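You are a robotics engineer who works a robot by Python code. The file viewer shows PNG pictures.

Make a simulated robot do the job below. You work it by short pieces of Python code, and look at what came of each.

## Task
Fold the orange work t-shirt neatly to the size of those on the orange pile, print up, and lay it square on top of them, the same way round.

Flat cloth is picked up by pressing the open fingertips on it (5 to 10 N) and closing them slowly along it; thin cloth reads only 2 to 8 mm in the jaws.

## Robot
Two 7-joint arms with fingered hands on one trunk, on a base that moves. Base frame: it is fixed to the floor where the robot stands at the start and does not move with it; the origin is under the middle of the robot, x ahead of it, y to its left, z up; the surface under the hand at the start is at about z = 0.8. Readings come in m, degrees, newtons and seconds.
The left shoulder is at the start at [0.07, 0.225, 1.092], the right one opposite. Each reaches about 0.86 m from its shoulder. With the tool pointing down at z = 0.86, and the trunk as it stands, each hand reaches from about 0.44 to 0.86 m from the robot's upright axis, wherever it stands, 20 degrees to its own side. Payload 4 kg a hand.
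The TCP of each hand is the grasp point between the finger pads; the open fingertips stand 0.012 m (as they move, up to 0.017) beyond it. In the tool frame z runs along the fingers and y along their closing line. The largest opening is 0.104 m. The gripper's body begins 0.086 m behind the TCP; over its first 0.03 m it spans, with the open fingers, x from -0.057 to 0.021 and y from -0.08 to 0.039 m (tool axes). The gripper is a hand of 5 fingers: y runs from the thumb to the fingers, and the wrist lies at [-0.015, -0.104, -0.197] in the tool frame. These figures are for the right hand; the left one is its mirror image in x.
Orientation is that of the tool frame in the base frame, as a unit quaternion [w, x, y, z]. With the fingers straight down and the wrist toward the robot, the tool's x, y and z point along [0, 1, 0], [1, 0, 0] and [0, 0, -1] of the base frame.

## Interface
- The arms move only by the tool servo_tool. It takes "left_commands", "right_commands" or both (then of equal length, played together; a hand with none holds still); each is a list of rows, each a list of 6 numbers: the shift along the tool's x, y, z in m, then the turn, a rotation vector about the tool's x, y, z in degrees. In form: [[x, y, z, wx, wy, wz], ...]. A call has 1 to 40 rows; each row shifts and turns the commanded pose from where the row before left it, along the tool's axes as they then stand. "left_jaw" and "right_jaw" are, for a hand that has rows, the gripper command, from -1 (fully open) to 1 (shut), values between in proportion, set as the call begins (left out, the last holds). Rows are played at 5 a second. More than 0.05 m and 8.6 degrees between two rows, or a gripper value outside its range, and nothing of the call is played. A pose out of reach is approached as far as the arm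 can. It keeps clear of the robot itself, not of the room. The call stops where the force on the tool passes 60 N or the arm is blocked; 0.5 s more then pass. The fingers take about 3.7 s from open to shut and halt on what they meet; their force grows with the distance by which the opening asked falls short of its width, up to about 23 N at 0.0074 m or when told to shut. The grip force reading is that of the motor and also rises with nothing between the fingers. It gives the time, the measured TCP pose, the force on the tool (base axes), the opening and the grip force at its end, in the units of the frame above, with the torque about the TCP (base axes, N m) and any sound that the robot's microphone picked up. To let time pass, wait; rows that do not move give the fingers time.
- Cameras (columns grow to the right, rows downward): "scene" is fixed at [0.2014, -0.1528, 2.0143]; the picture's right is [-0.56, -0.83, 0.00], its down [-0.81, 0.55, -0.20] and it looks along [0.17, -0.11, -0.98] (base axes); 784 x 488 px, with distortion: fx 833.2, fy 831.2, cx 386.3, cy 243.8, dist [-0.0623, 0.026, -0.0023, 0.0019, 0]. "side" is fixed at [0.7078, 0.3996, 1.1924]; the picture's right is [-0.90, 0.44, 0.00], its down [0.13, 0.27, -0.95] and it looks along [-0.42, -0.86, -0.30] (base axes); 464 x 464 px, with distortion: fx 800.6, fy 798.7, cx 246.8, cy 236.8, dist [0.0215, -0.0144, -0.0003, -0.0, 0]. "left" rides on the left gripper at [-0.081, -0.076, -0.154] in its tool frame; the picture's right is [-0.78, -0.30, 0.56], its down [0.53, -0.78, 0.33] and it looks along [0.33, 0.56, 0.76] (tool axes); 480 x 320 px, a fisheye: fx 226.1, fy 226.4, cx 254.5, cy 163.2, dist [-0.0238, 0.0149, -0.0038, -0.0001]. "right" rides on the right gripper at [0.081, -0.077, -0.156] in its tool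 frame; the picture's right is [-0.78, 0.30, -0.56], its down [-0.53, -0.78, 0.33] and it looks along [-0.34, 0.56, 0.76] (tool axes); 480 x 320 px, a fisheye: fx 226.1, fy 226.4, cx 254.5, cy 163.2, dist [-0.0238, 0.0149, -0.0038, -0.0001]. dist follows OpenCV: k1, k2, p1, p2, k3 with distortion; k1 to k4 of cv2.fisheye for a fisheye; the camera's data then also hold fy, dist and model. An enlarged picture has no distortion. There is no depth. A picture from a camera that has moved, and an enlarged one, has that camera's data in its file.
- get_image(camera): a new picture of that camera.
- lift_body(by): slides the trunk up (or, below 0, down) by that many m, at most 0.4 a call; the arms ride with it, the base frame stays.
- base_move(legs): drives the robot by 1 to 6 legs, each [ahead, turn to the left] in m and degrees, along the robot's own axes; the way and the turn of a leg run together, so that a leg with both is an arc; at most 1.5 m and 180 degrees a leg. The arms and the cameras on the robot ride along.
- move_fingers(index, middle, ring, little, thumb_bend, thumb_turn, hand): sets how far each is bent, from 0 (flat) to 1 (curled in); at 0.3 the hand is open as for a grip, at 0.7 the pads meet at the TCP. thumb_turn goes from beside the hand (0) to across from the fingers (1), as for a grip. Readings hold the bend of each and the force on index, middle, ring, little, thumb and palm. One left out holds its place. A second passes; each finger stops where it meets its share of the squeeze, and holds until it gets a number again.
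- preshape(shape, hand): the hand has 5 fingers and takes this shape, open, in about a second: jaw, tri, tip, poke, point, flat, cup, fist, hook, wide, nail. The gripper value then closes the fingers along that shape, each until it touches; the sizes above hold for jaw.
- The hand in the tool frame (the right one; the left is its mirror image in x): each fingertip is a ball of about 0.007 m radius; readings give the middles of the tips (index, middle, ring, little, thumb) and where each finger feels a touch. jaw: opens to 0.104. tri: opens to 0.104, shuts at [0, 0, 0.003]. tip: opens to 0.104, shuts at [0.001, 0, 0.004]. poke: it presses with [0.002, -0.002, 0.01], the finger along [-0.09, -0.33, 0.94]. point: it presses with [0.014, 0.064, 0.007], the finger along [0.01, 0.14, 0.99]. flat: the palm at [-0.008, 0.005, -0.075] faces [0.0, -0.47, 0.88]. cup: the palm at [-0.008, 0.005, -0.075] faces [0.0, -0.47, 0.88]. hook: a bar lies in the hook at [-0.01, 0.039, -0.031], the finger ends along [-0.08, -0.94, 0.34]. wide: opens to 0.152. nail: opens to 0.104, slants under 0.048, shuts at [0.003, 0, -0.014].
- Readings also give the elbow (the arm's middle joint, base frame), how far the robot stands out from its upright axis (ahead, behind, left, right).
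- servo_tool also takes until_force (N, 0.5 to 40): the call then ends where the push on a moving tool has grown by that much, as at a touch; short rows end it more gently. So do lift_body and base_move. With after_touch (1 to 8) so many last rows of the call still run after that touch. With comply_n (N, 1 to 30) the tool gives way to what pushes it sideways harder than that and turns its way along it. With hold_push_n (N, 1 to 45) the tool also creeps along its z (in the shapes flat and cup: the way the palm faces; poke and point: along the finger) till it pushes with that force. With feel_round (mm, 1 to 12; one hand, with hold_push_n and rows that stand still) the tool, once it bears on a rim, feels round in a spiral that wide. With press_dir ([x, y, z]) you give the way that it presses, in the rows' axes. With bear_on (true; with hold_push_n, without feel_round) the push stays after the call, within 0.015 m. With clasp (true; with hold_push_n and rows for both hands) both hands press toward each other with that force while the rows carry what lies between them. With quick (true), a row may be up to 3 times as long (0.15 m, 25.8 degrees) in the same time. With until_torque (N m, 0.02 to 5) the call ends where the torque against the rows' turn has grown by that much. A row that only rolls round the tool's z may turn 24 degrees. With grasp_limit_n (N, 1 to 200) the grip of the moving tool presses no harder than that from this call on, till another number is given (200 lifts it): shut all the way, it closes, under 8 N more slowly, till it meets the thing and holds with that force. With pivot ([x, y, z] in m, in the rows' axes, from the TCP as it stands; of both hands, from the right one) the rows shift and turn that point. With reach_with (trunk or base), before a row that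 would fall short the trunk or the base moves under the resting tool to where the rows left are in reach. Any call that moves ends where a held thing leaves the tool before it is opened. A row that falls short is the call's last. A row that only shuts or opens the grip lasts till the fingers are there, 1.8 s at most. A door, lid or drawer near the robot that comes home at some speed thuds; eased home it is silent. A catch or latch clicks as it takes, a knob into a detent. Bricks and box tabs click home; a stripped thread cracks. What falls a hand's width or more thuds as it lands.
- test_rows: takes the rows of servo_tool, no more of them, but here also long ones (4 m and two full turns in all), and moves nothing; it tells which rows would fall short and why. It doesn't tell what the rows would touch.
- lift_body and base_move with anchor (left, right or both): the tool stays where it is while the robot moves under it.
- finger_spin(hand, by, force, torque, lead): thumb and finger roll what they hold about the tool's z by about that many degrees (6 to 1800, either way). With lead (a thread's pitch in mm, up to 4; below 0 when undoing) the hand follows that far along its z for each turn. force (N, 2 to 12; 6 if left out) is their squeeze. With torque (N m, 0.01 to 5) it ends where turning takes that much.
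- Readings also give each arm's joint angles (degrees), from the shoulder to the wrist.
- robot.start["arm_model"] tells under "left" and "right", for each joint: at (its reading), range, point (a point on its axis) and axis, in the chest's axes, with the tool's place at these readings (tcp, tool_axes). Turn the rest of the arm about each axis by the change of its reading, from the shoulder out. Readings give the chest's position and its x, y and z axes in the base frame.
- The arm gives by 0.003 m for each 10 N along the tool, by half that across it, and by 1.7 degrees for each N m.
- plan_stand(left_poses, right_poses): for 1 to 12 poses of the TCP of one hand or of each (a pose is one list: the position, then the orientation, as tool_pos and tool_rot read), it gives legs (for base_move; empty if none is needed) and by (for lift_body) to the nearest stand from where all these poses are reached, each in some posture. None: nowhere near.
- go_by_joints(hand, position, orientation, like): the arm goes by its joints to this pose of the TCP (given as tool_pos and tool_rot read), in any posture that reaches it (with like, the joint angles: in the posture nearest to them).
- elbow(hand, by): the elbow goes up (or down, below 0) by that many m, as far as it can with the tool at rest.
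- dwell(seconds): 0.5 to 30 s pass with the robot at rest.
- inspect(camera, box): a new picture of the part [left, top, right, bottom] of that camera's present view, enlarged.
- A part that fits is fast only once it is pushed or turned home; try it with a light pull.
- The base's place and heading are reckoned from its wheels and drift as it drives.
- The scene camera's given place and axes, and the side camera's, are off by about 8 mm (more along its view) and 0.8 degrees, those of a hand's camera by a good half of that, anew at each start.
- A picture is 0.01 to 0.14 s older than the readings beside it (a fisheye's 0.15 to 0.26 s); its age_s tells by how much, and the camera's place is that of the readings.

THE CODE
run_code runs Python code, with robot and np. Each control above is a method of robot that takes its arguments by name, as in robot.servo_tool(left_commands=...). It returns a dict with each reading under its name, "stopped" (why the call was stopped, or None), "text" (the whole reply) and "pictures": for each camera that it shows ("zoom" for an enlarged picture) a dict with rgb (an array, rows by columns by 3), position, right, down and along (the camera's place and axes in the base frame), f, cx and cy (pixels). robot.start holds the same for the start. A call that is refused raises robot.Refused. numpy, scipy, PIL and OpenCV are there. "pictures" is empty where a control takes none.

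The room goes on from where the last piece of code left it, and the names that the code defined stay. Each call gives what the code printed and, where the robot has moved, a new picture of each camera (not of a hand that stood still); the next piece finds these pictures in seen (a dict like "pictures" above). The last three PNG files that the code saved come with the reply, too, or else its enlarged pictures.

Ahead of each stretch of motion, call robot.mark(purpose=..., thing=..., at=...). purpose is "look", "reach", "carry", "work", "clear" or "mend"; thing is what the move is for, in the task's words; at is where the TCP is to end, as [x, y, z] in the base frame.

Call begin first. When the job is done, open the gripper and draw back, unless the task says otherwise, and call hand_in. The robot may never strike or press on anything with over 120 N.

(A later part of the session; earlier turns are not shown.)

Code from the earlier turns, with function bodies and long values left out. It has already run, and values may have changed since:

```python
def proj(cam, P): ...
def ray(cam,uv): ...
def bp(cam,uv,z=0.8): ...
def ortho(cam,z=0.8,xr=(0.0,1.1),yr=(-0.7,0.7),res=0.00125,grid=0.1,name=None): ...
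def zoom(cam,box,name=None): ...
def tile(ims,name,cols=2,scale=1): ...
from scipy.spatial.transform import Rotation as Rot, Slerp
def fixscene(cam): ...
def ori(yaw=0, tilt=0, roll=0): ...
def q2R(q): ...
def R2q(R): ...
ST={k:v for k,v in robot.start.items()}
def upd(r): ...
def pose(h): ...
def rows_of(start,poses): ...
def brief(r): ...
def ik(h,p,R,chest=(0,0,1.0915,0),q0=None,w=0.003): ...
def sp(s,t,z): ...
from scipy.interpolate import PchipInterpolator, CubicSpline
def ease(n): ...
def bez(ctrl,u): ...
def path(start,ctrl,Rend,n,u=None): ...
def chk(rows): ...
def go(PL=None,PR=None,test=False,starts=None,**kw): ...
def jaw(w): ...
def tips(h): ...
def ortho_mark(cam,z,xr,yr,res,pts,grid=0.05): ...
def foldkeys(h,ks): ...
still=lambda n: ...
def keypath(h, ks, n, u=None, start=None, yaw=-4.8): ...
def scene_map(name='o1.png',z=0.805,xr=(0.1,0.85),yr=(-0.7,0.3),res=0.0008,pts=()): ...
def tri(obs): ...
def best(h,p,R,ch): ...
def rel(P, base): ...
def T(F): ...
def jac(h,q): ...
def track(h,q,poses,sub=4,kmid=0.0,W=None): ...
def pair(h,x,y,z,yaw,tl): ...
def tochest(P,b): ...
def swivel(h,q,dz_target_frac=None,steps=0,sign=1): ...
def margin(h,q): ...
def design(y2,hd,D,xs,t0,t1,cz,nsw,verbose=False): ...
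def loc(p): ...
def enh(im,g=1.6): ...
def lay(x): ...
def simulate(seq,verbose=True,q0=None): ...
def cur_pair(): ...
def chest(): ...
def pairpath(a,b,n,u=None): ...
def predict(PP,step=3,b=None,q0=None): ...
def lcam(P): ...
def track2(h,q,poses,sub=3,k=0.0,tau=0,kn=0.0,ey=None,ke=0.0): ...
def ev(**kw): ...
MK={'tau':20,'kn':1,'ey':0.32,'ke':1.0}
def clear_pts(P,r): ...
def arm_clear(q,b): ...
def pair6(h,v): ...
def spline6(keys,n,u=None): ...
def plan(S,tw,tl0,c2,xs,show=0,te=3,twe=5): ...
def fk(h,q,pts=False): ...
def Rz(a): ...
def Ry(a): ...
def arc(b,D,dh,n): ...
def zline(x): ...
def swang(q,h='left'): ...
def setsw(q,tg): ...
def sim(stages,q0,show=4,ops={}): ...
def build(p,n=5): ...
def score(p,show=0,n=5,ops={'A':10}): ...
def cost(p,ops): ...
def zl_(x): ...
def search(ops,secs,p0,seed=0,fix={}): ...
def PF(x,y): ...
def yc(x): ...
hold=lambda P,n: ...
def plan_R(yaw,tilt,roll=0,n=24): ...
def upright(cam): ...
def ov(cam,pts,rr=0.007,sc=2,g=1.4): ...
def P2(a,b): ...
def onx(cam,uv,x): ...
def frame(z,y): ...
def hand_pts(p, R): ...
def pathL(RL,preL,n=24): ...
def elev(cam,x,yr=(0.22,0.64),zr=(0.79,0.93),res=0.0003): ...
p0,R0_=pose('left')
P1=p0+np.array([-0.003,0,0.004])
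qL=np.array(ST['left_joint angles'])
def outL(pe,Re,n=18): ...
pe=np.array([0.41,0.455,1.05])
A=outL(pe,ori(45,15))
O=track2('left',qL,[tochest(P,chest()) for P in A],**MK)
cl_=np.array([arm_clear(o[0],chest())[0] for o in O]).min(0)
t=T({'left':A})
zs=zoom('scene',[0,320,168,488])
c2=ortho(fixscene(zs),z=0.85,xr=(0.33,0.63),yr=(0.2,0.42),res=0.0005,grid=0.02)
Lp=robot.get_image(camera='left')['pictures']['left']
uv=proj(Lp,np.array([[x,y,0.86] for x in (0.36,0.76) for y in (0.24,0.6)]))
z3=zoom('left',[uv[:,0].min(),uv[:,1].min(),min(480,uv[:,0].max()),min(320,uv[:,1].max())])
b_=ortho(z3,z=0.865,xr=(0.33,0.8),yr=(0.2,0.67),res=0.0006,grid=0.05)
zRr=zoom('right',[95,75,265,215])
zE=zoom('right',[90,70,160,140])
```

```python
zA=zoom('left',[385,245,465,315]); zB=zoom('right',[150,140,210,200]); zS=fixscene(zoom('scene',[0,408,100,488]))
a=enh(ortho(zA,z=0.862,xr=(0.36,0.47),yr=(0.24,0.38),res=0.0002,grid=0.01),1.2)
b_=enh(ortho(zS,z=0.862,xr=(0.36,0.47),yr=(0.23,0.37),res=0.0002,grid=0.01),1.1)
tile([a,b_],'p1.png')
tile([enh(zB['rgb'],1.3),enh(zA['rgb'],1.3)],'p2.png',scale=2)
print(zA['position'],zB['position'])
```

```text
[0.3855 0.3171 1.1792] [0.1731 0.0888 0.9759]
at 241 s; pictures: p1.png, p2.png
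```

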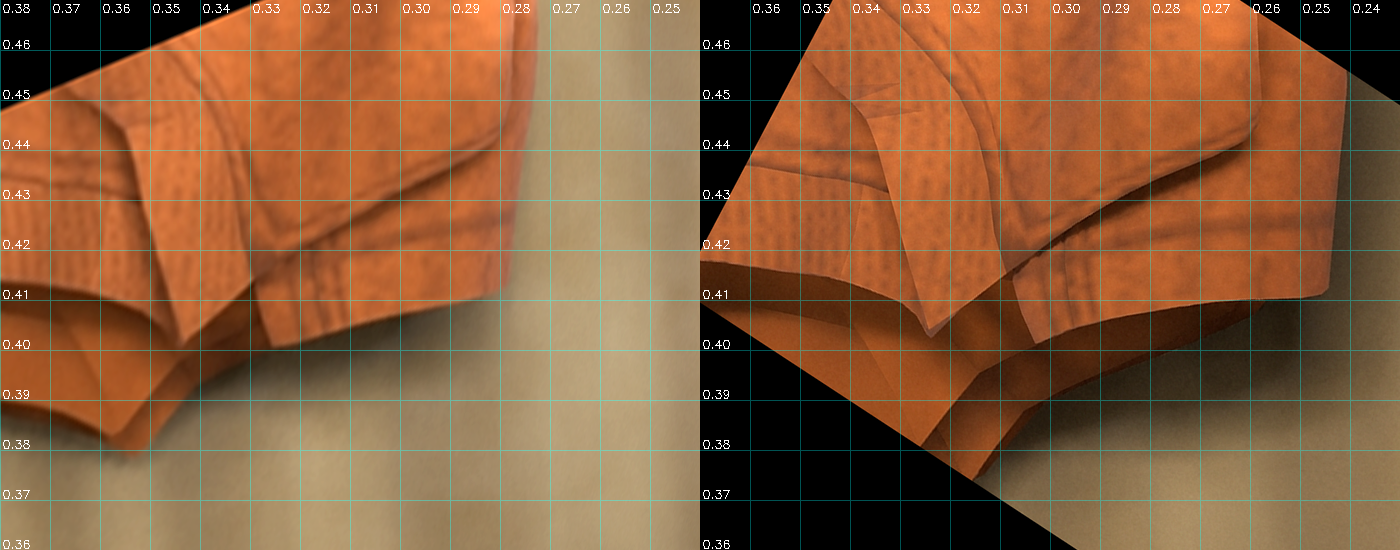

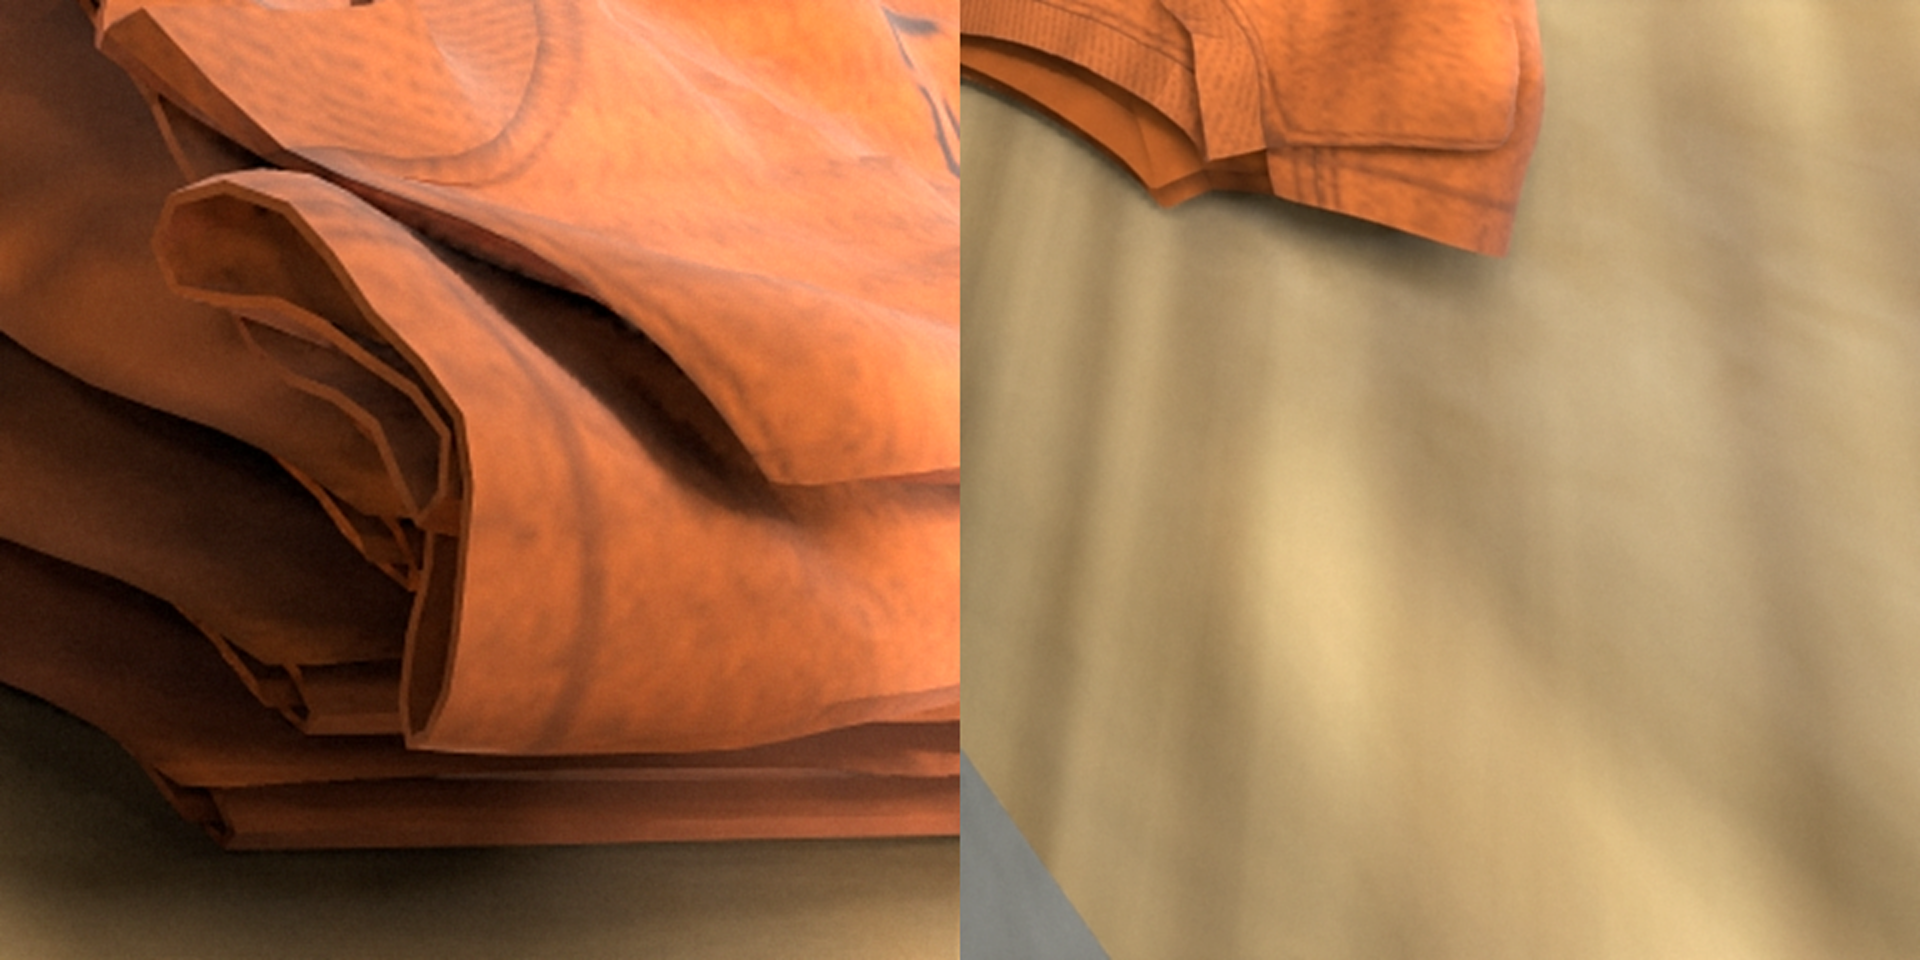

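```python
Rt=ori(30,55); G0=np.array([0.411,0.291,0.8645]); pre=G0+np.array([-0.022,-0.006,0.0])
robot.mark(purpose='mend',thing="orange work t-shirt's hem corner",at=[float(x) for x in pre])
r=upd(robot.preshape(shape='tri',hand='right'))
A=path(pose('right'),[[0.345,0.235,0.915],[0.365,0.278,0.868],pre],Rt,17)
chkP=[(G0,Rt),(G0+[-0.015,0.02,0.002],Rt),(G0+[-0.028,0.04,0.002],Rt)]
t=T({'right':A+chkP}); print(t[:200])
O=track2('right',np.array(ST['right_joint angles']),[tochest(P,chest()) for P in A+chkP],**MK)
print(min(margin('right',o[0]) for o in O),min((Rz(chest()[3])@o[1]+chest()[:3])[2] for o in O))
if 'every row' in t:
    r=go(None,A,right_jaw=jaw(0.023)); print(ST['right_fingertips']); print(tips('right').round(4))
```

```text
every row is in reach
right fingertips at the last pose, as now bent (base frame): [[0.408, 0.355, 0.908], [0.418, 0.342, 0.912], [0.352, 0.285, 0.892], [0.353, 0.272, 0.895], [0.353, 0.314, 0.817]]
(np.float64(16.005200944410795), 2) 0.961145138664949
t 245.9 stopped None
left [0.4099, 0.455, 1.0499] yaw,tilt,roll [44.7 15.4 -0.2] F [0.0, -0.3, 0.2] w 0.0166 gf 0.2 [0.0, 0.0, 0.0, 0.1, 0.0, 0.0] q [39.9, 21.8, -15.1, 107.3, -1.2, -98.4, 35.1] elb [0.069, 0.391, 0.996]
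right [0.3882, 0.2849, 0.8644] yaw,tilt,roll [30.3 54.6  0. ] F [1.5, -2.2, 1.9] w 0.022 gf 0.1 [0.0, 0.0, 0.0, 0.0, 0.0, 0.0] q [40.0, 1.8, -90.8, 78.3, -54.8, -70.6, 102.2] elb [0.245, -0.139, 0.967]
base [-0.093, -0.0211, 18.5] chest [-0.0902, -0.0238, 1.2202]
[[0.0089, 0.0189, 0.0036], [-0.0094, 0.0176, 0.003], [-0.025, -0.0074, -0.056], [-0.0367, -0.0079, -0.0622], [-0.0002, -0.0193, 0.0031]]
[[0.3957 0.2996 0.8777]
 [0.4039 0.2832 0.877 ]
 [0.3578 0.2381 0.8908]
 [0.3591 0.2253 0.894 ]
 [0.3808 0.2804 0.8469]]
at 246 s; pictures: scene, right, side
```

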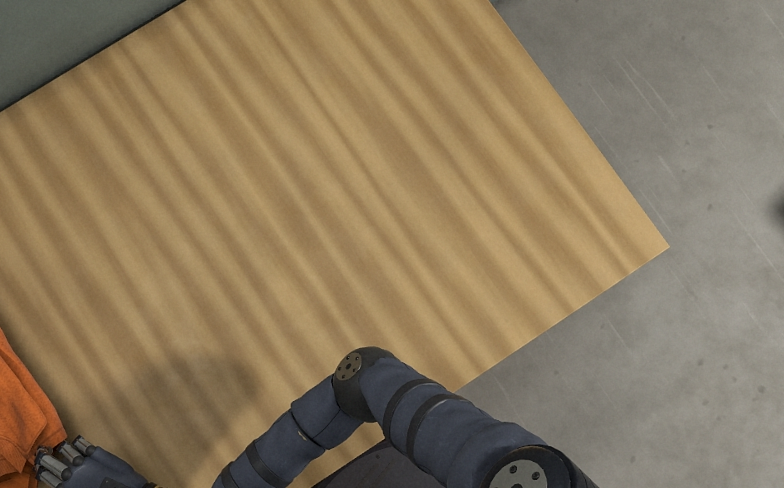

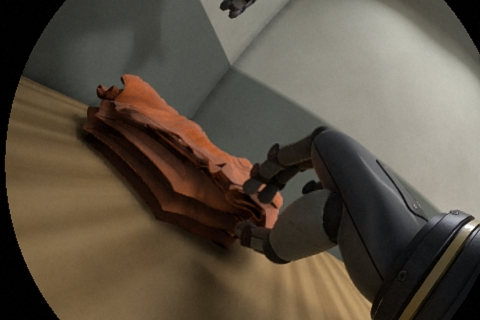

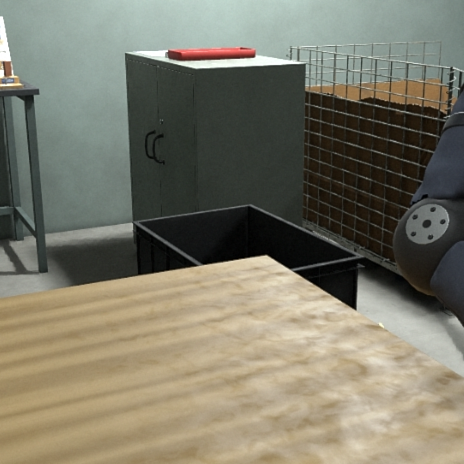

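```python
zR=zoom('right',[205,160,295,250]); zA=zoom('left',[395,255,475,320]); tp=tips('right')
tile([enh(upright(zR),1.3),enh(ortho_mark(zA,0.862,(0.355,0.455),(0.255,0.355),0.0002,tp[[0,1,4]],grid=0.01),1.2)],'p1.png',scale=1.8)
```

```text
at 246 s; pictures: p1.png
```

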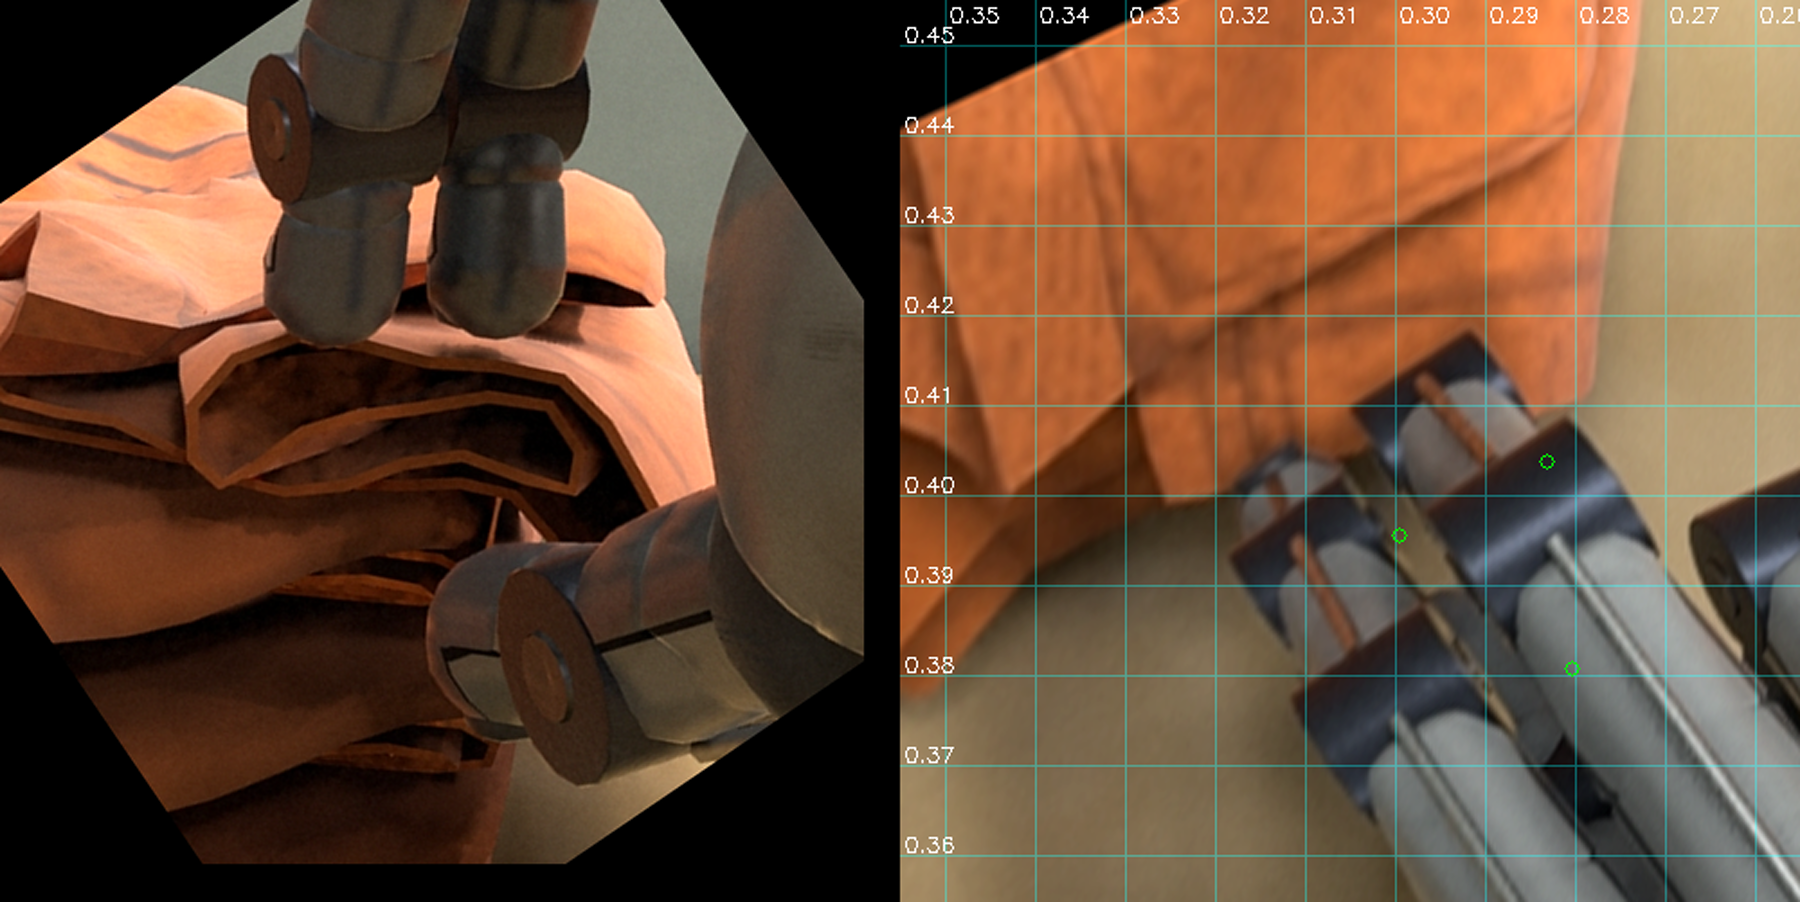

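```python
Rt=ori(28,62); G0=np.array([0.4065,0.294,0.8695]); p0,R0_=pose('right')
keys=np.array([p0,[0.391,0.288,0.869],[0.399,0.292,0.8697],G0]); d=np.r_[0,np.cumsum(np.linalg.norm(np.diff(keys,axis=0),axis=1))]; u=ease(8)
A=list(zip(PchipInterpolator(d/d[-1],keys)(u),Slerp([0,1],Rot.from_matrix([R0_,Rt]))(np.clip(u*1.4,0,1)).as_matrix()))
chkP=[(G0+[-0.015,0.015,0.0],Rt),(G0+[-0.028,0.035,0.0],Rt)]
t=T({'right':A+chkP}); print(t[:100])
O=track2('right',np.array(ST['right_joint angles']),[tochest(P,chest()) for P in A+chkP],**MK); b1=chest()
print(min(margin('right',o[0]) for o in O),(fk('right',O[7][0],True)[2]@Rz(b1[3]).T+b1[:3])[3:].round(3))
if 'every row' in t:
    robot.mark(purpose='mend',thing="orange work t-shirt's hem corner",at=[float(x) for x in G0])
    r=go(None,A,right_jaw=jaw(0.018)); print(tips('right').round(4))
```

```text
every row is in reach
right fingertips at the last pose, as now bent (base frame): [[0.386, 0.343, 0
(np.float64(13.70287923911466), 2) [[ 0.24  -0.117  0.97 ]
 [ 0.242 -0.025  0.929]
 [ 0.216  0.176  0.87 ]
 [ 0.264  0.201  0.879]]
t 247.8 stopped None
left [0.4099, 0.455, 1.0499] yaw,tilt,roll [44.7 15.4 -0.2] F [0.3, -0.1, -0.1] w 0.0166 gf 0.0 [0.1, 0.1, 0.0, 0.0, 0.0, 0.1] q [40.0, 21.8, -15.1, 107.3, -1.2, -98.5, 35.1] elb [0.07, 0.391, 0.996]
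right [0.407, 0.294, 0.87] yaw,tilt,roll [28.2 62.  -0.3] F [1.4, -2.2, 2.7] w 0.0184 gf 0.1 [0.0, 0.0, 0.0, 0.1, 0.1, 0.1] q [41.2, -2.0, -93.0, 68.8, -61.6, -73.2, 110.1] elb [0.242, -0.117, 0.971]
base [-0.093, -0.0211, 18.5] chest [-0.0902, -0.0238, 1.2193]
[[0.4126 0.3066 0.8825]
 [0.4208 0.2909 0.8825]
 [0.372  0.2471 0.8898]
 [0.3724 0.2341 0.8923]
 [0.4022 0.2914 0.8533]]
at 248 s; pictures: scene, right, side
```

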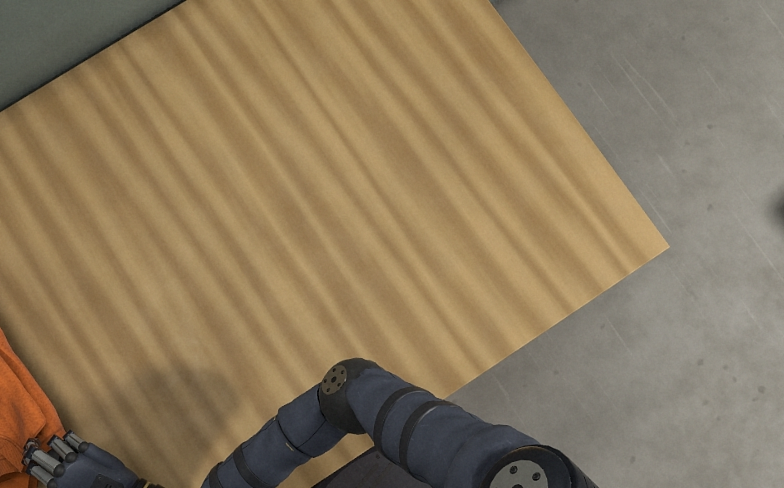

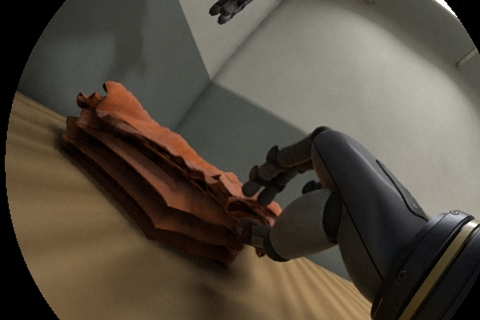

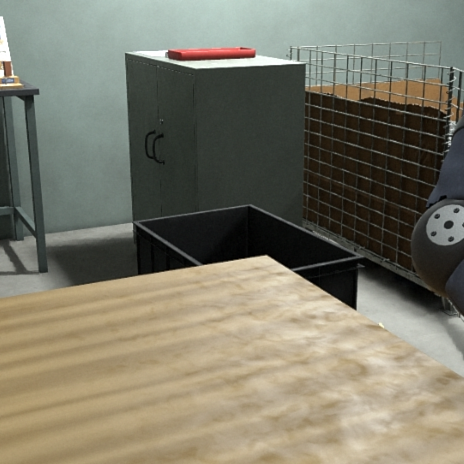

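```python
zR=zoom('right',[205,160,295,250]); zA=zoom('left',[395,255,475,320]); tp=tips('right')
tile([enh(upright(zR),1.3),enh(ortho_mark(zA,0.865,(0.355,0.455),(0.255,0.355),0.0002,tp[[0,1,4]]+[0.002,0.012,0],grid=0.01),1.2)],'p1.png',scale=1.8)
```

```text
at 248 s; pictures: p1.png
```

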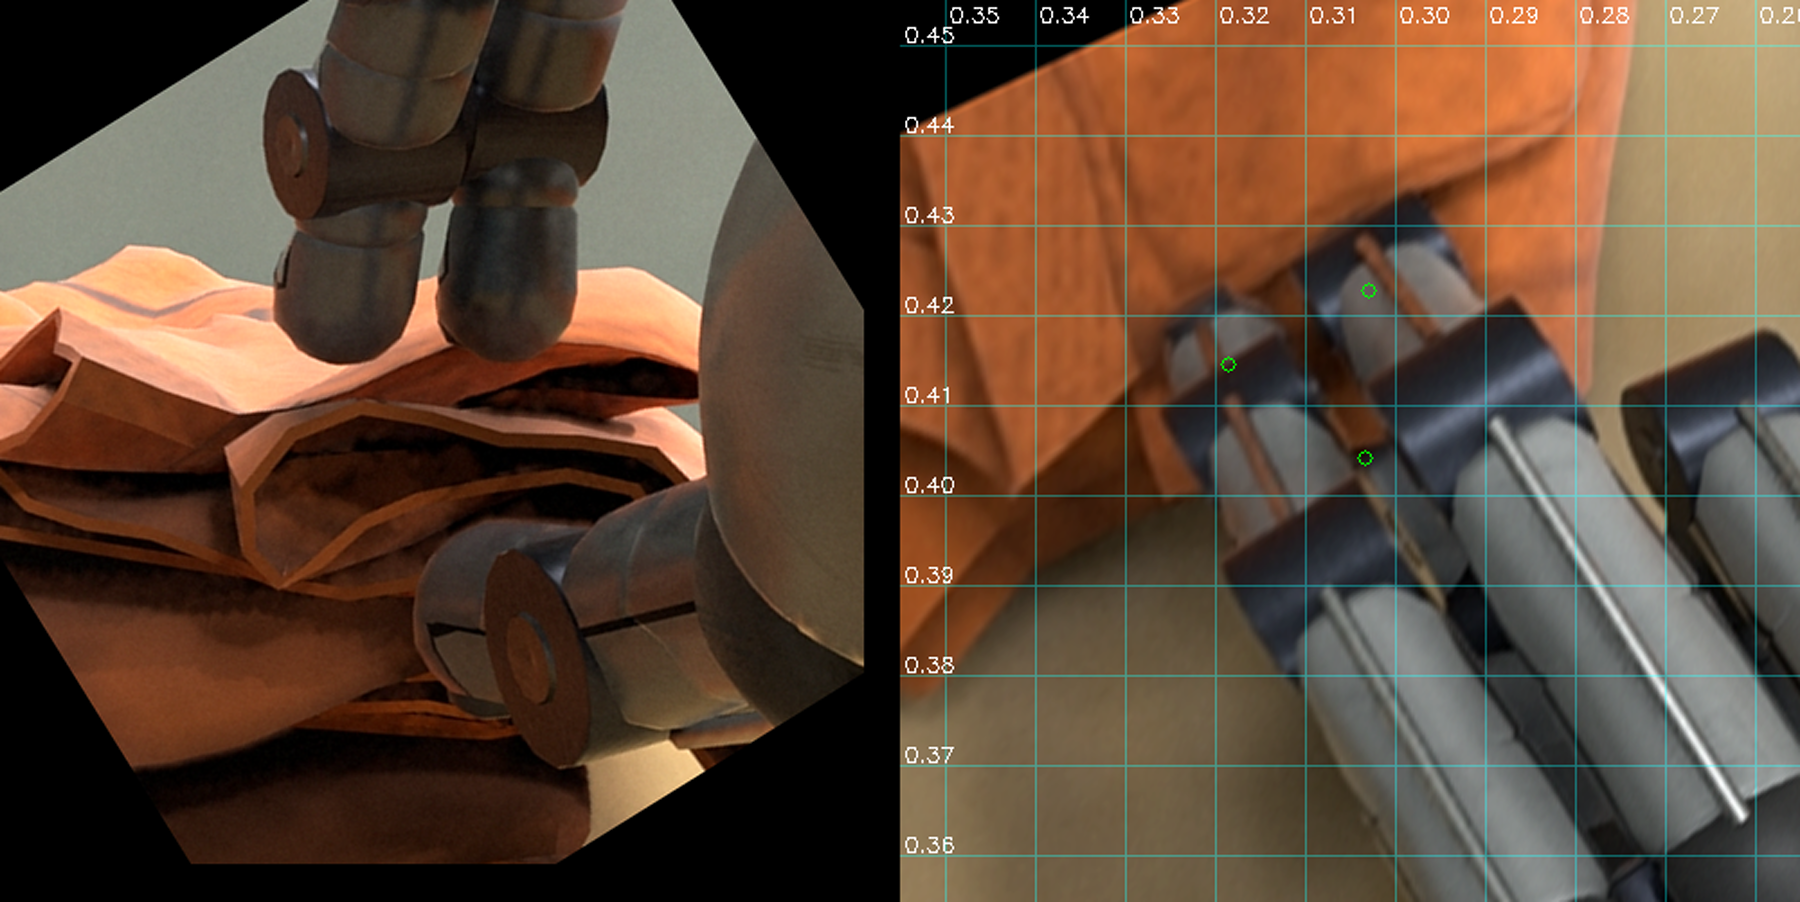

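```python
p0,R0_=pose('right'); G1=p0+np.array([0.0035,0.0005,-0.0005])
A=[(p0+(G1-p0)*s,R0_) for s in [0.8,1,1,1,1,1,1]]
r=go(None,A,right_jaw=1,grasp_limit_n=10); print(tips('right').round(4))
```

```text
t 249.7 stopped None
left [0.4099, 0.455, 1.0499] yaw,tilt,roll [44.7 15.4 -0.2] F [0.3, -0.1, 0.0] w 0.0166 gf 0.0 [0.0, 0.1, 0.0, 0.0, 0.0, 0.0] q [40.0, 21.8, -15.1, 107.3, -1.2, -98.5, 35.1] elb [0.07, 0.391, 0.996]
right [0.4106, 0.2941, 0.8689] yaw,tilt,roll [28.2 62.  -0.3] F [1.9, -2.4, 2.9] w 0.0 gf 10.0 [0.0, 0.1, 0.0, 0.1, 0.0, 0.0] q [41.3, -2.1, -92.8, 68.1, -61.6, -72.8, 110.5] elb [0.243, -0.117, 0.972]
base [-0.093, -0.0211, 18.5] chest [-0.0902, -0.0238, 1.2193]
[[0.4103 0.3052 0.8692]
 [0.4191 0.2896 0.8712]
 [0.3722 0.2459 0.8912]
 [0.3719 0.2326 0.8928]
 [0.4097 0.2949 0.8605]]
at 250 s; pictures: scene, right, side
```

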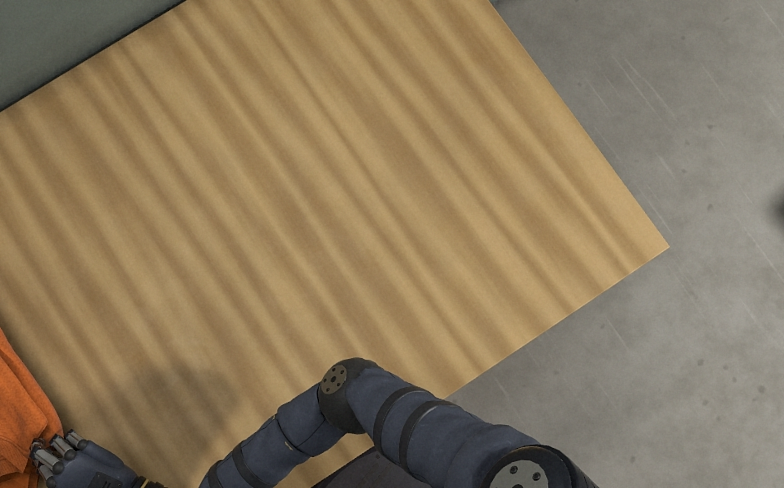

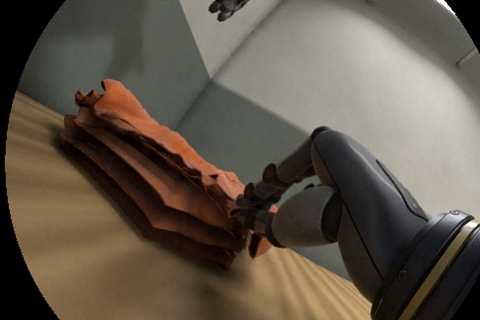

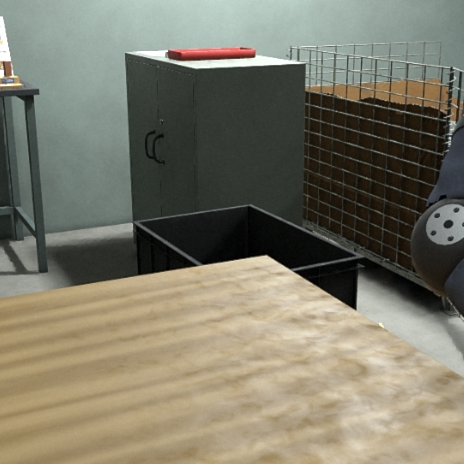

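```python
zR=zoom('right',[205,160,295,250]); zA=zoom('left',[395,255,475,320]); tp=tips('right')
tile([enh(upright(zR),1.3),enh(ortho_mark(zA,0.865,(0.355,0.455),(0.255,0.355),0.0002,tp[[0,1,4]]+[0.002,0.012,0],grid=0.01),1.2)],'p1.png',scale=1.8)
```

```text
at 250 s; pictures: p1.png
```

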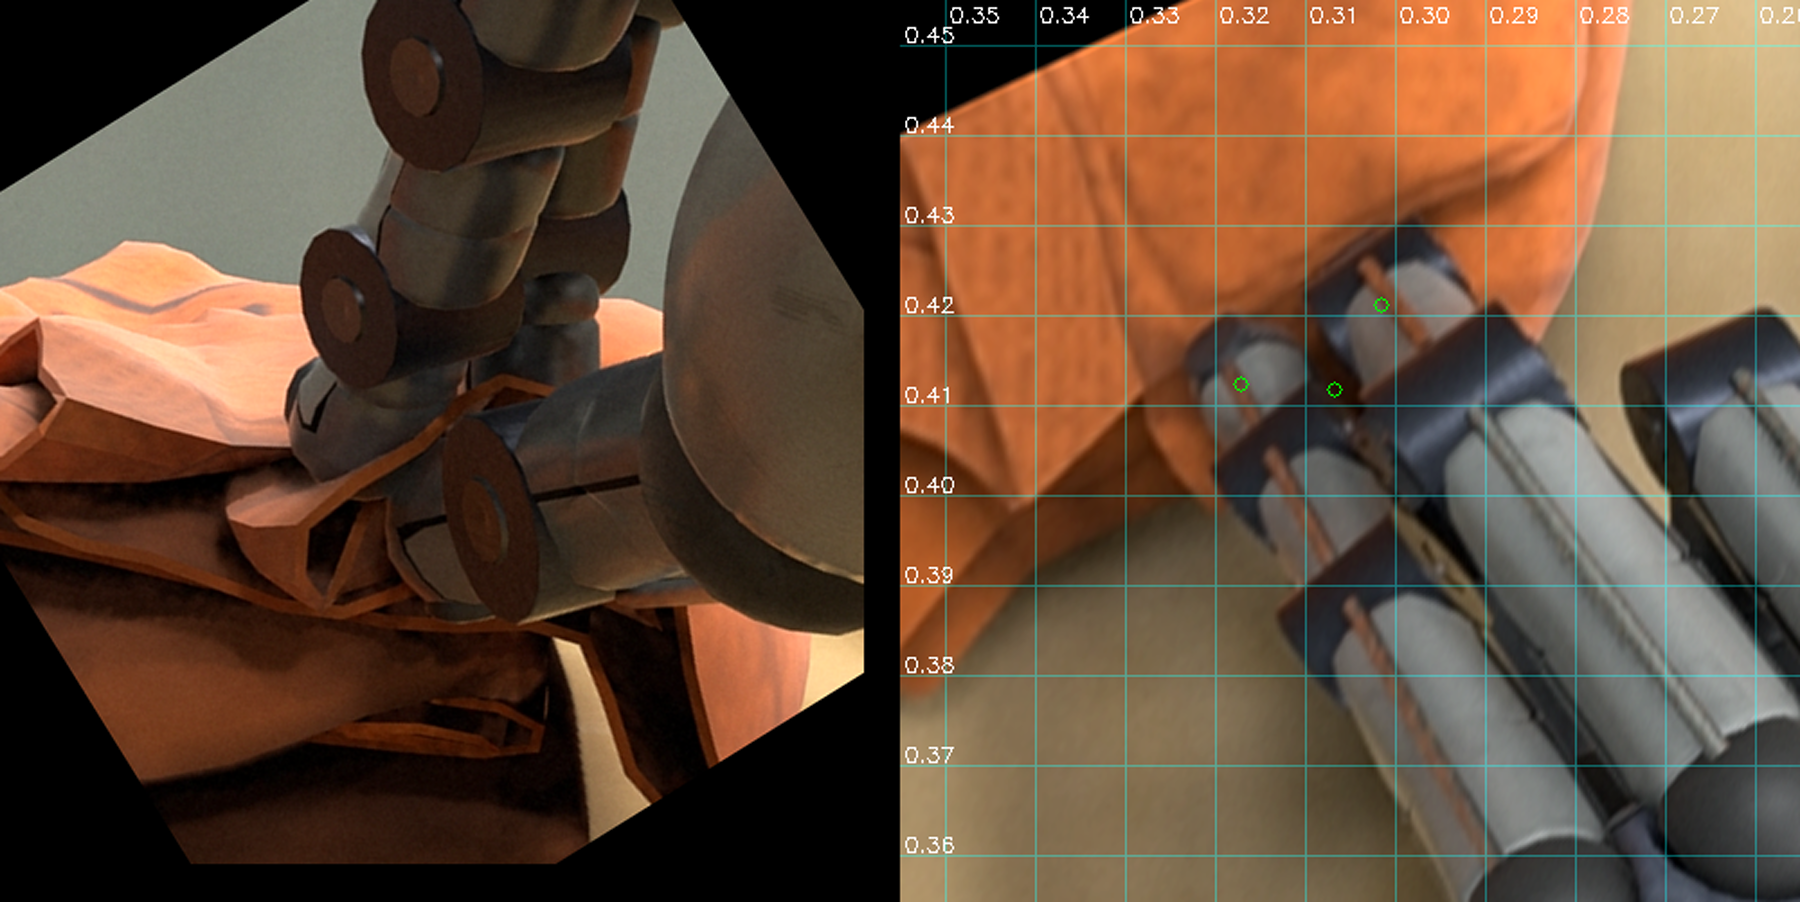

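```python
p0,R0_=pose('right')
keys=np.array([p0,p0+[-0.012,0.005,0],p0+[-0.021,0.018,-0.001],p0+[-0.024,0.04,-0.002]]); d=np.r_[0,np.cumsum(np.linalg.norm(np.diff(keys,axis=0),axis=1))]
A=[(p,R0_) for p in PchipInterpolator(d/d[-1],keys)(ease(12))]
t=T({'right':A}); print(t[:60])
if 'every row' in t:
    robot.mark(purpose='mend',thing="orange work t-shirt's hem corner",at=[float(x) for x in keys[-1]])
    r=go(None,A); print(tips('right').round(4))
```

```text
every row is in reach
right fingertips at the last pose, as 
t 252.5 stopped None
left [0.41, 0.4548, 1.0499] yaw,tilt,roll [44.6 15.4 -0.1] F [0.4, -0.1, -0.1] w 0.0166 gf 0.1 [0.0, 0.0, 0.0, 0.0, 0.1, 0.0] q [40.0, 21.8, -15.1, 107.3, -1.2, -98.5, 35.1] elb [0.07, 0.391, 0.996]
right [0.3864, 0.3346, 0.8671] yaw,tilt,roll [28.1 62.   0. ] F [2.1, -2.8, 3.5] w 0.0 gf 10.3 [0.0, 0.0, 0.1, 0.0, 0.1, 0.1] q [39.9, -10.4, -92.6, 59.1, -62.9, -72.6, 111.1] elb [0.217, -0.075, 0.973]
base [-0.093, -0.0211, 18.5] chest [-0.0901, -0.024, 1.2193]
[[0.3861 0.3457 0.8674]
 [0.3949 0.3301 0.8693]
 [0.3443 0.2837 0.8941]
 [0.3464 0.2706 0.8963]
 [0.3855 0.3354 0.8587]]
at 253 s; pictures: scene, right, side
```

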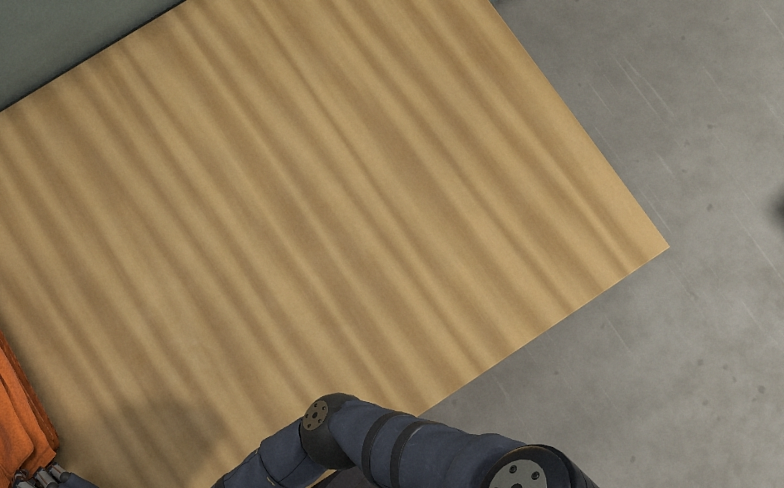

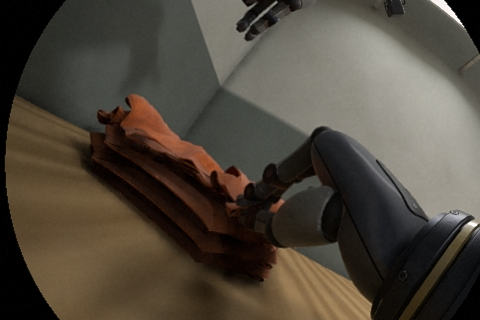

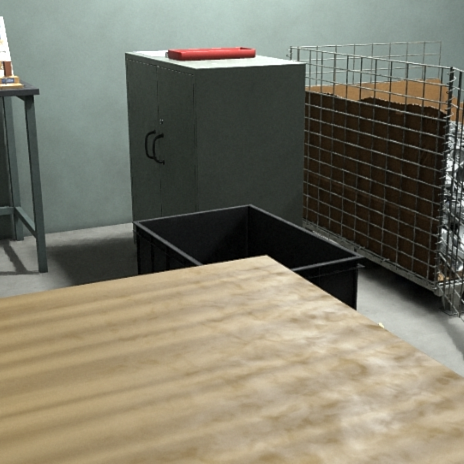

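```python
def survey():
    zs=zoom('scene',[0,320,168,488]); c2=ortho(fixscene(zs),z=0.85,xr=(0.33,0.63),yr=(0.2,0.42),res=0.0005,grid=0.02)
    z3=zoom('left',[255,86,480,320]); b_=ortho(z3,z=0.872,xr=(0.33,0.8),yr=(0.2,0.67),res=0.0006,grid=0.05)
    tile([c2,b_],'p2.png'); return zs,z3
zs,z3=survey()
zR=zoom('right',[195,150,305,260]); zW=zoom('right',[70,60,300,280])
tile([enh(upright(zR),1.3),enh(upright(zW),1.3)],'p1.png',scale=1.8)
```

```text
at 253 s; pictures: p2.png, p1.png
```

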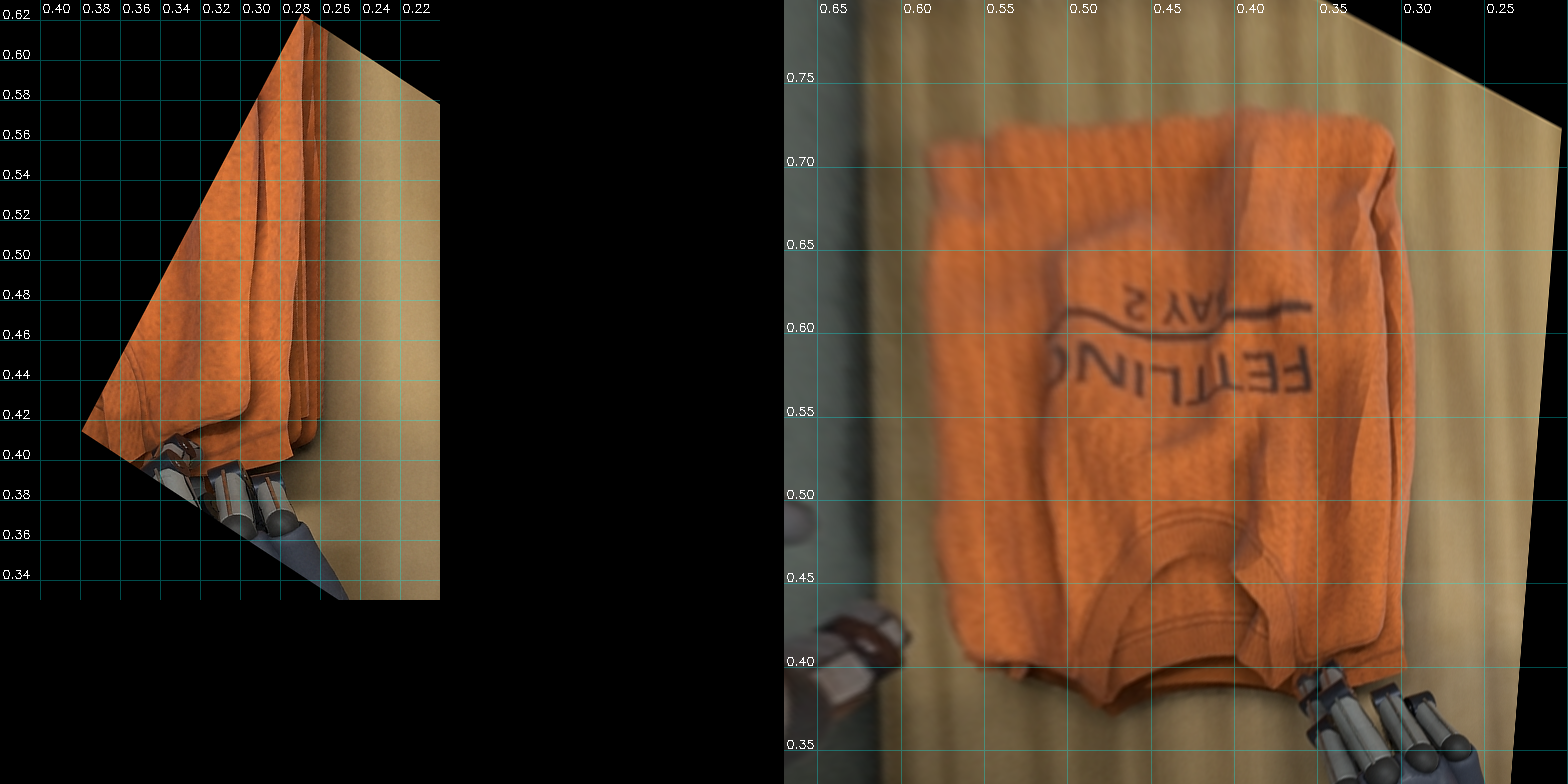

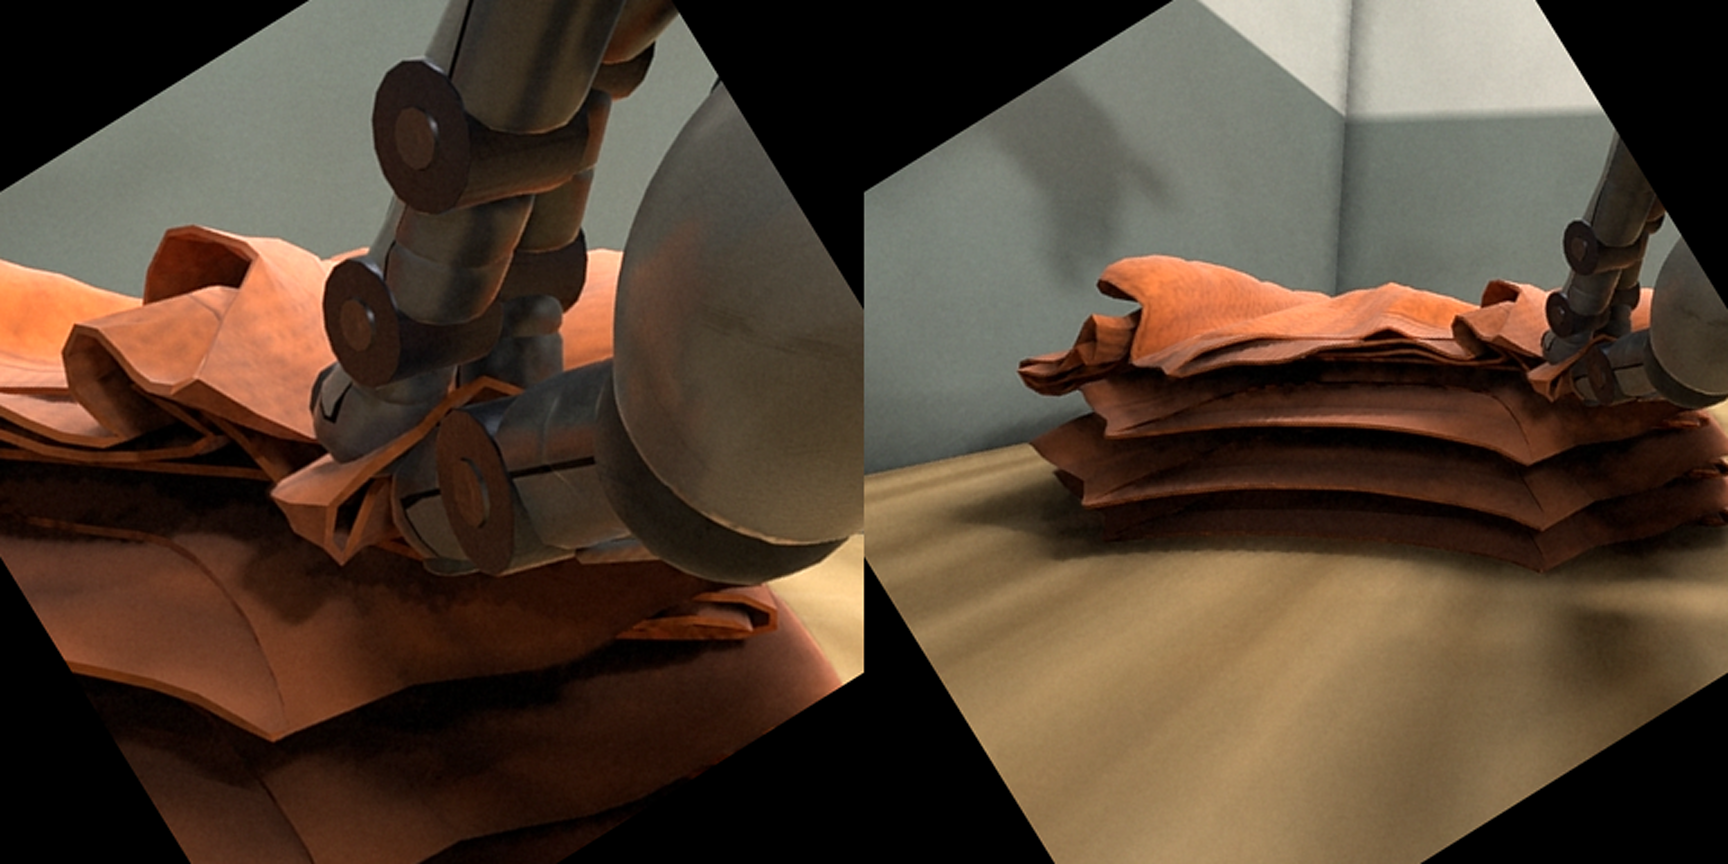

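```python
p0,R0_=pose('right'); print(p0, ST['right_grip_width'], ST['time_s'])
P1=p0+np.array([-0.004,0,0.005]); P2_=np.array([0.345,0.325,0.885])
A=[(p0+(P1-p0)*s,R0_) for s in [0.2,0.5,0.8,1,1]]
u=ease(8); Rs=Slerp([0,1],Rot.from_matrix([R0_,ori(32,55)]))(u).as_matrix()
A+=[(P1+(P2_-P1)*s,R) for s,R in zip(u,Rs)]
t=T({'right':A}); print(t[:200])
if 'every row' in t:
    robot.mark(purpose='clear',thing="orange work t-shirt's hem corner",at=[float(x) for x in P2_])
    r=go(None,A,right_jaw=jaw(0.017)); print(tips('right').round(4))
```

```text
[0.3864 0.3346 0.8671] 0.0 252.5
every row is in reach
right fingertips at the last pose, as now bent (base frame): [[0.344, 0.336, 0.885], [0.354, 0.322, 0.886], [0.31, 0.274, 0.919], [0.312, 0.262, 0.922], [0.343, 0.326, 0.876]]
t 256.1 stopped None
left [0.4098, 0.455, 1.0498] yaw,tilt,roll [44.7 15.4 -0.2] F [0.3, -0.1, -0.1] w 0.0166 gf 0.2 [0.0, 0.0, 0.0, 0.0, 0.0, 0.0] q [39.9, 21.8, -15.1, 107.3, -1.2, -98.4, 35.1] elb [0.069, 0.391, 0.996]
right [0.3451, 0.3256, 0.885] yaw,tilt,roll [31.2 55.4  0.2] F [2.2, -2.6, 2.0] w 0.0191 gf 0.0 [0.0, 0.0, 0.1, 0.0, 0.0, 0.0] q [39.2, -5.4, -91.6, 76.2, -55.1, -73.3, 98.7] elb [0.227, -0.102, 0.967]
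base [-0.093, -0.0211, 18.5] chest [-0.0903, -0.0237, 1.2203]
[[0.3514 0.3395 0.8956]
 [0.3597 0.3239 0.8965]
 [0.3157 0.2782 0.9111]
 [0.3164 0.2652 0.9132]
 [0.3388 0.3222 0.8692]]
at 256 s; pictures: scene, right, side
```

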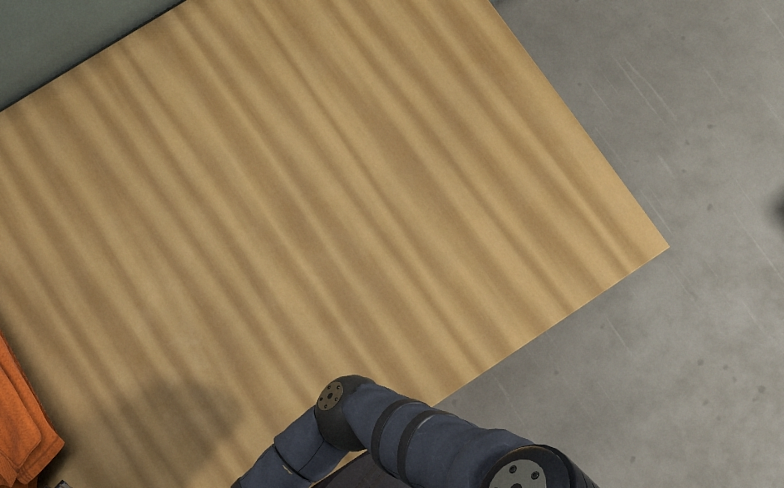

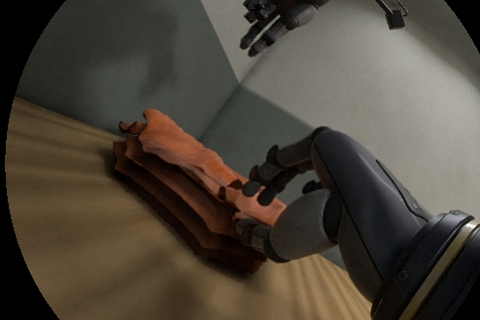

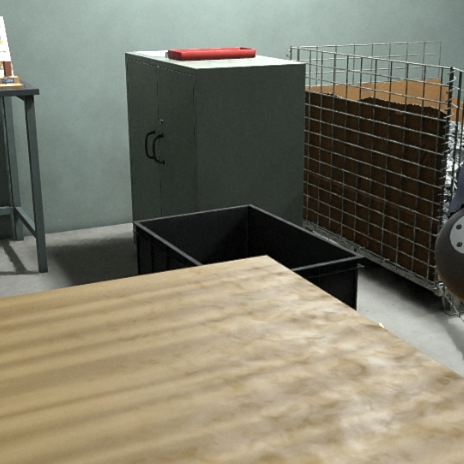

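```python
zs,z3=survey()
zW=zoom('right',[90,60,310,280])
tile([elev(zW,0.41)],'p1.png',cols=1)
```

```text
at 256 s; pictures: p2.png, p1.png
```

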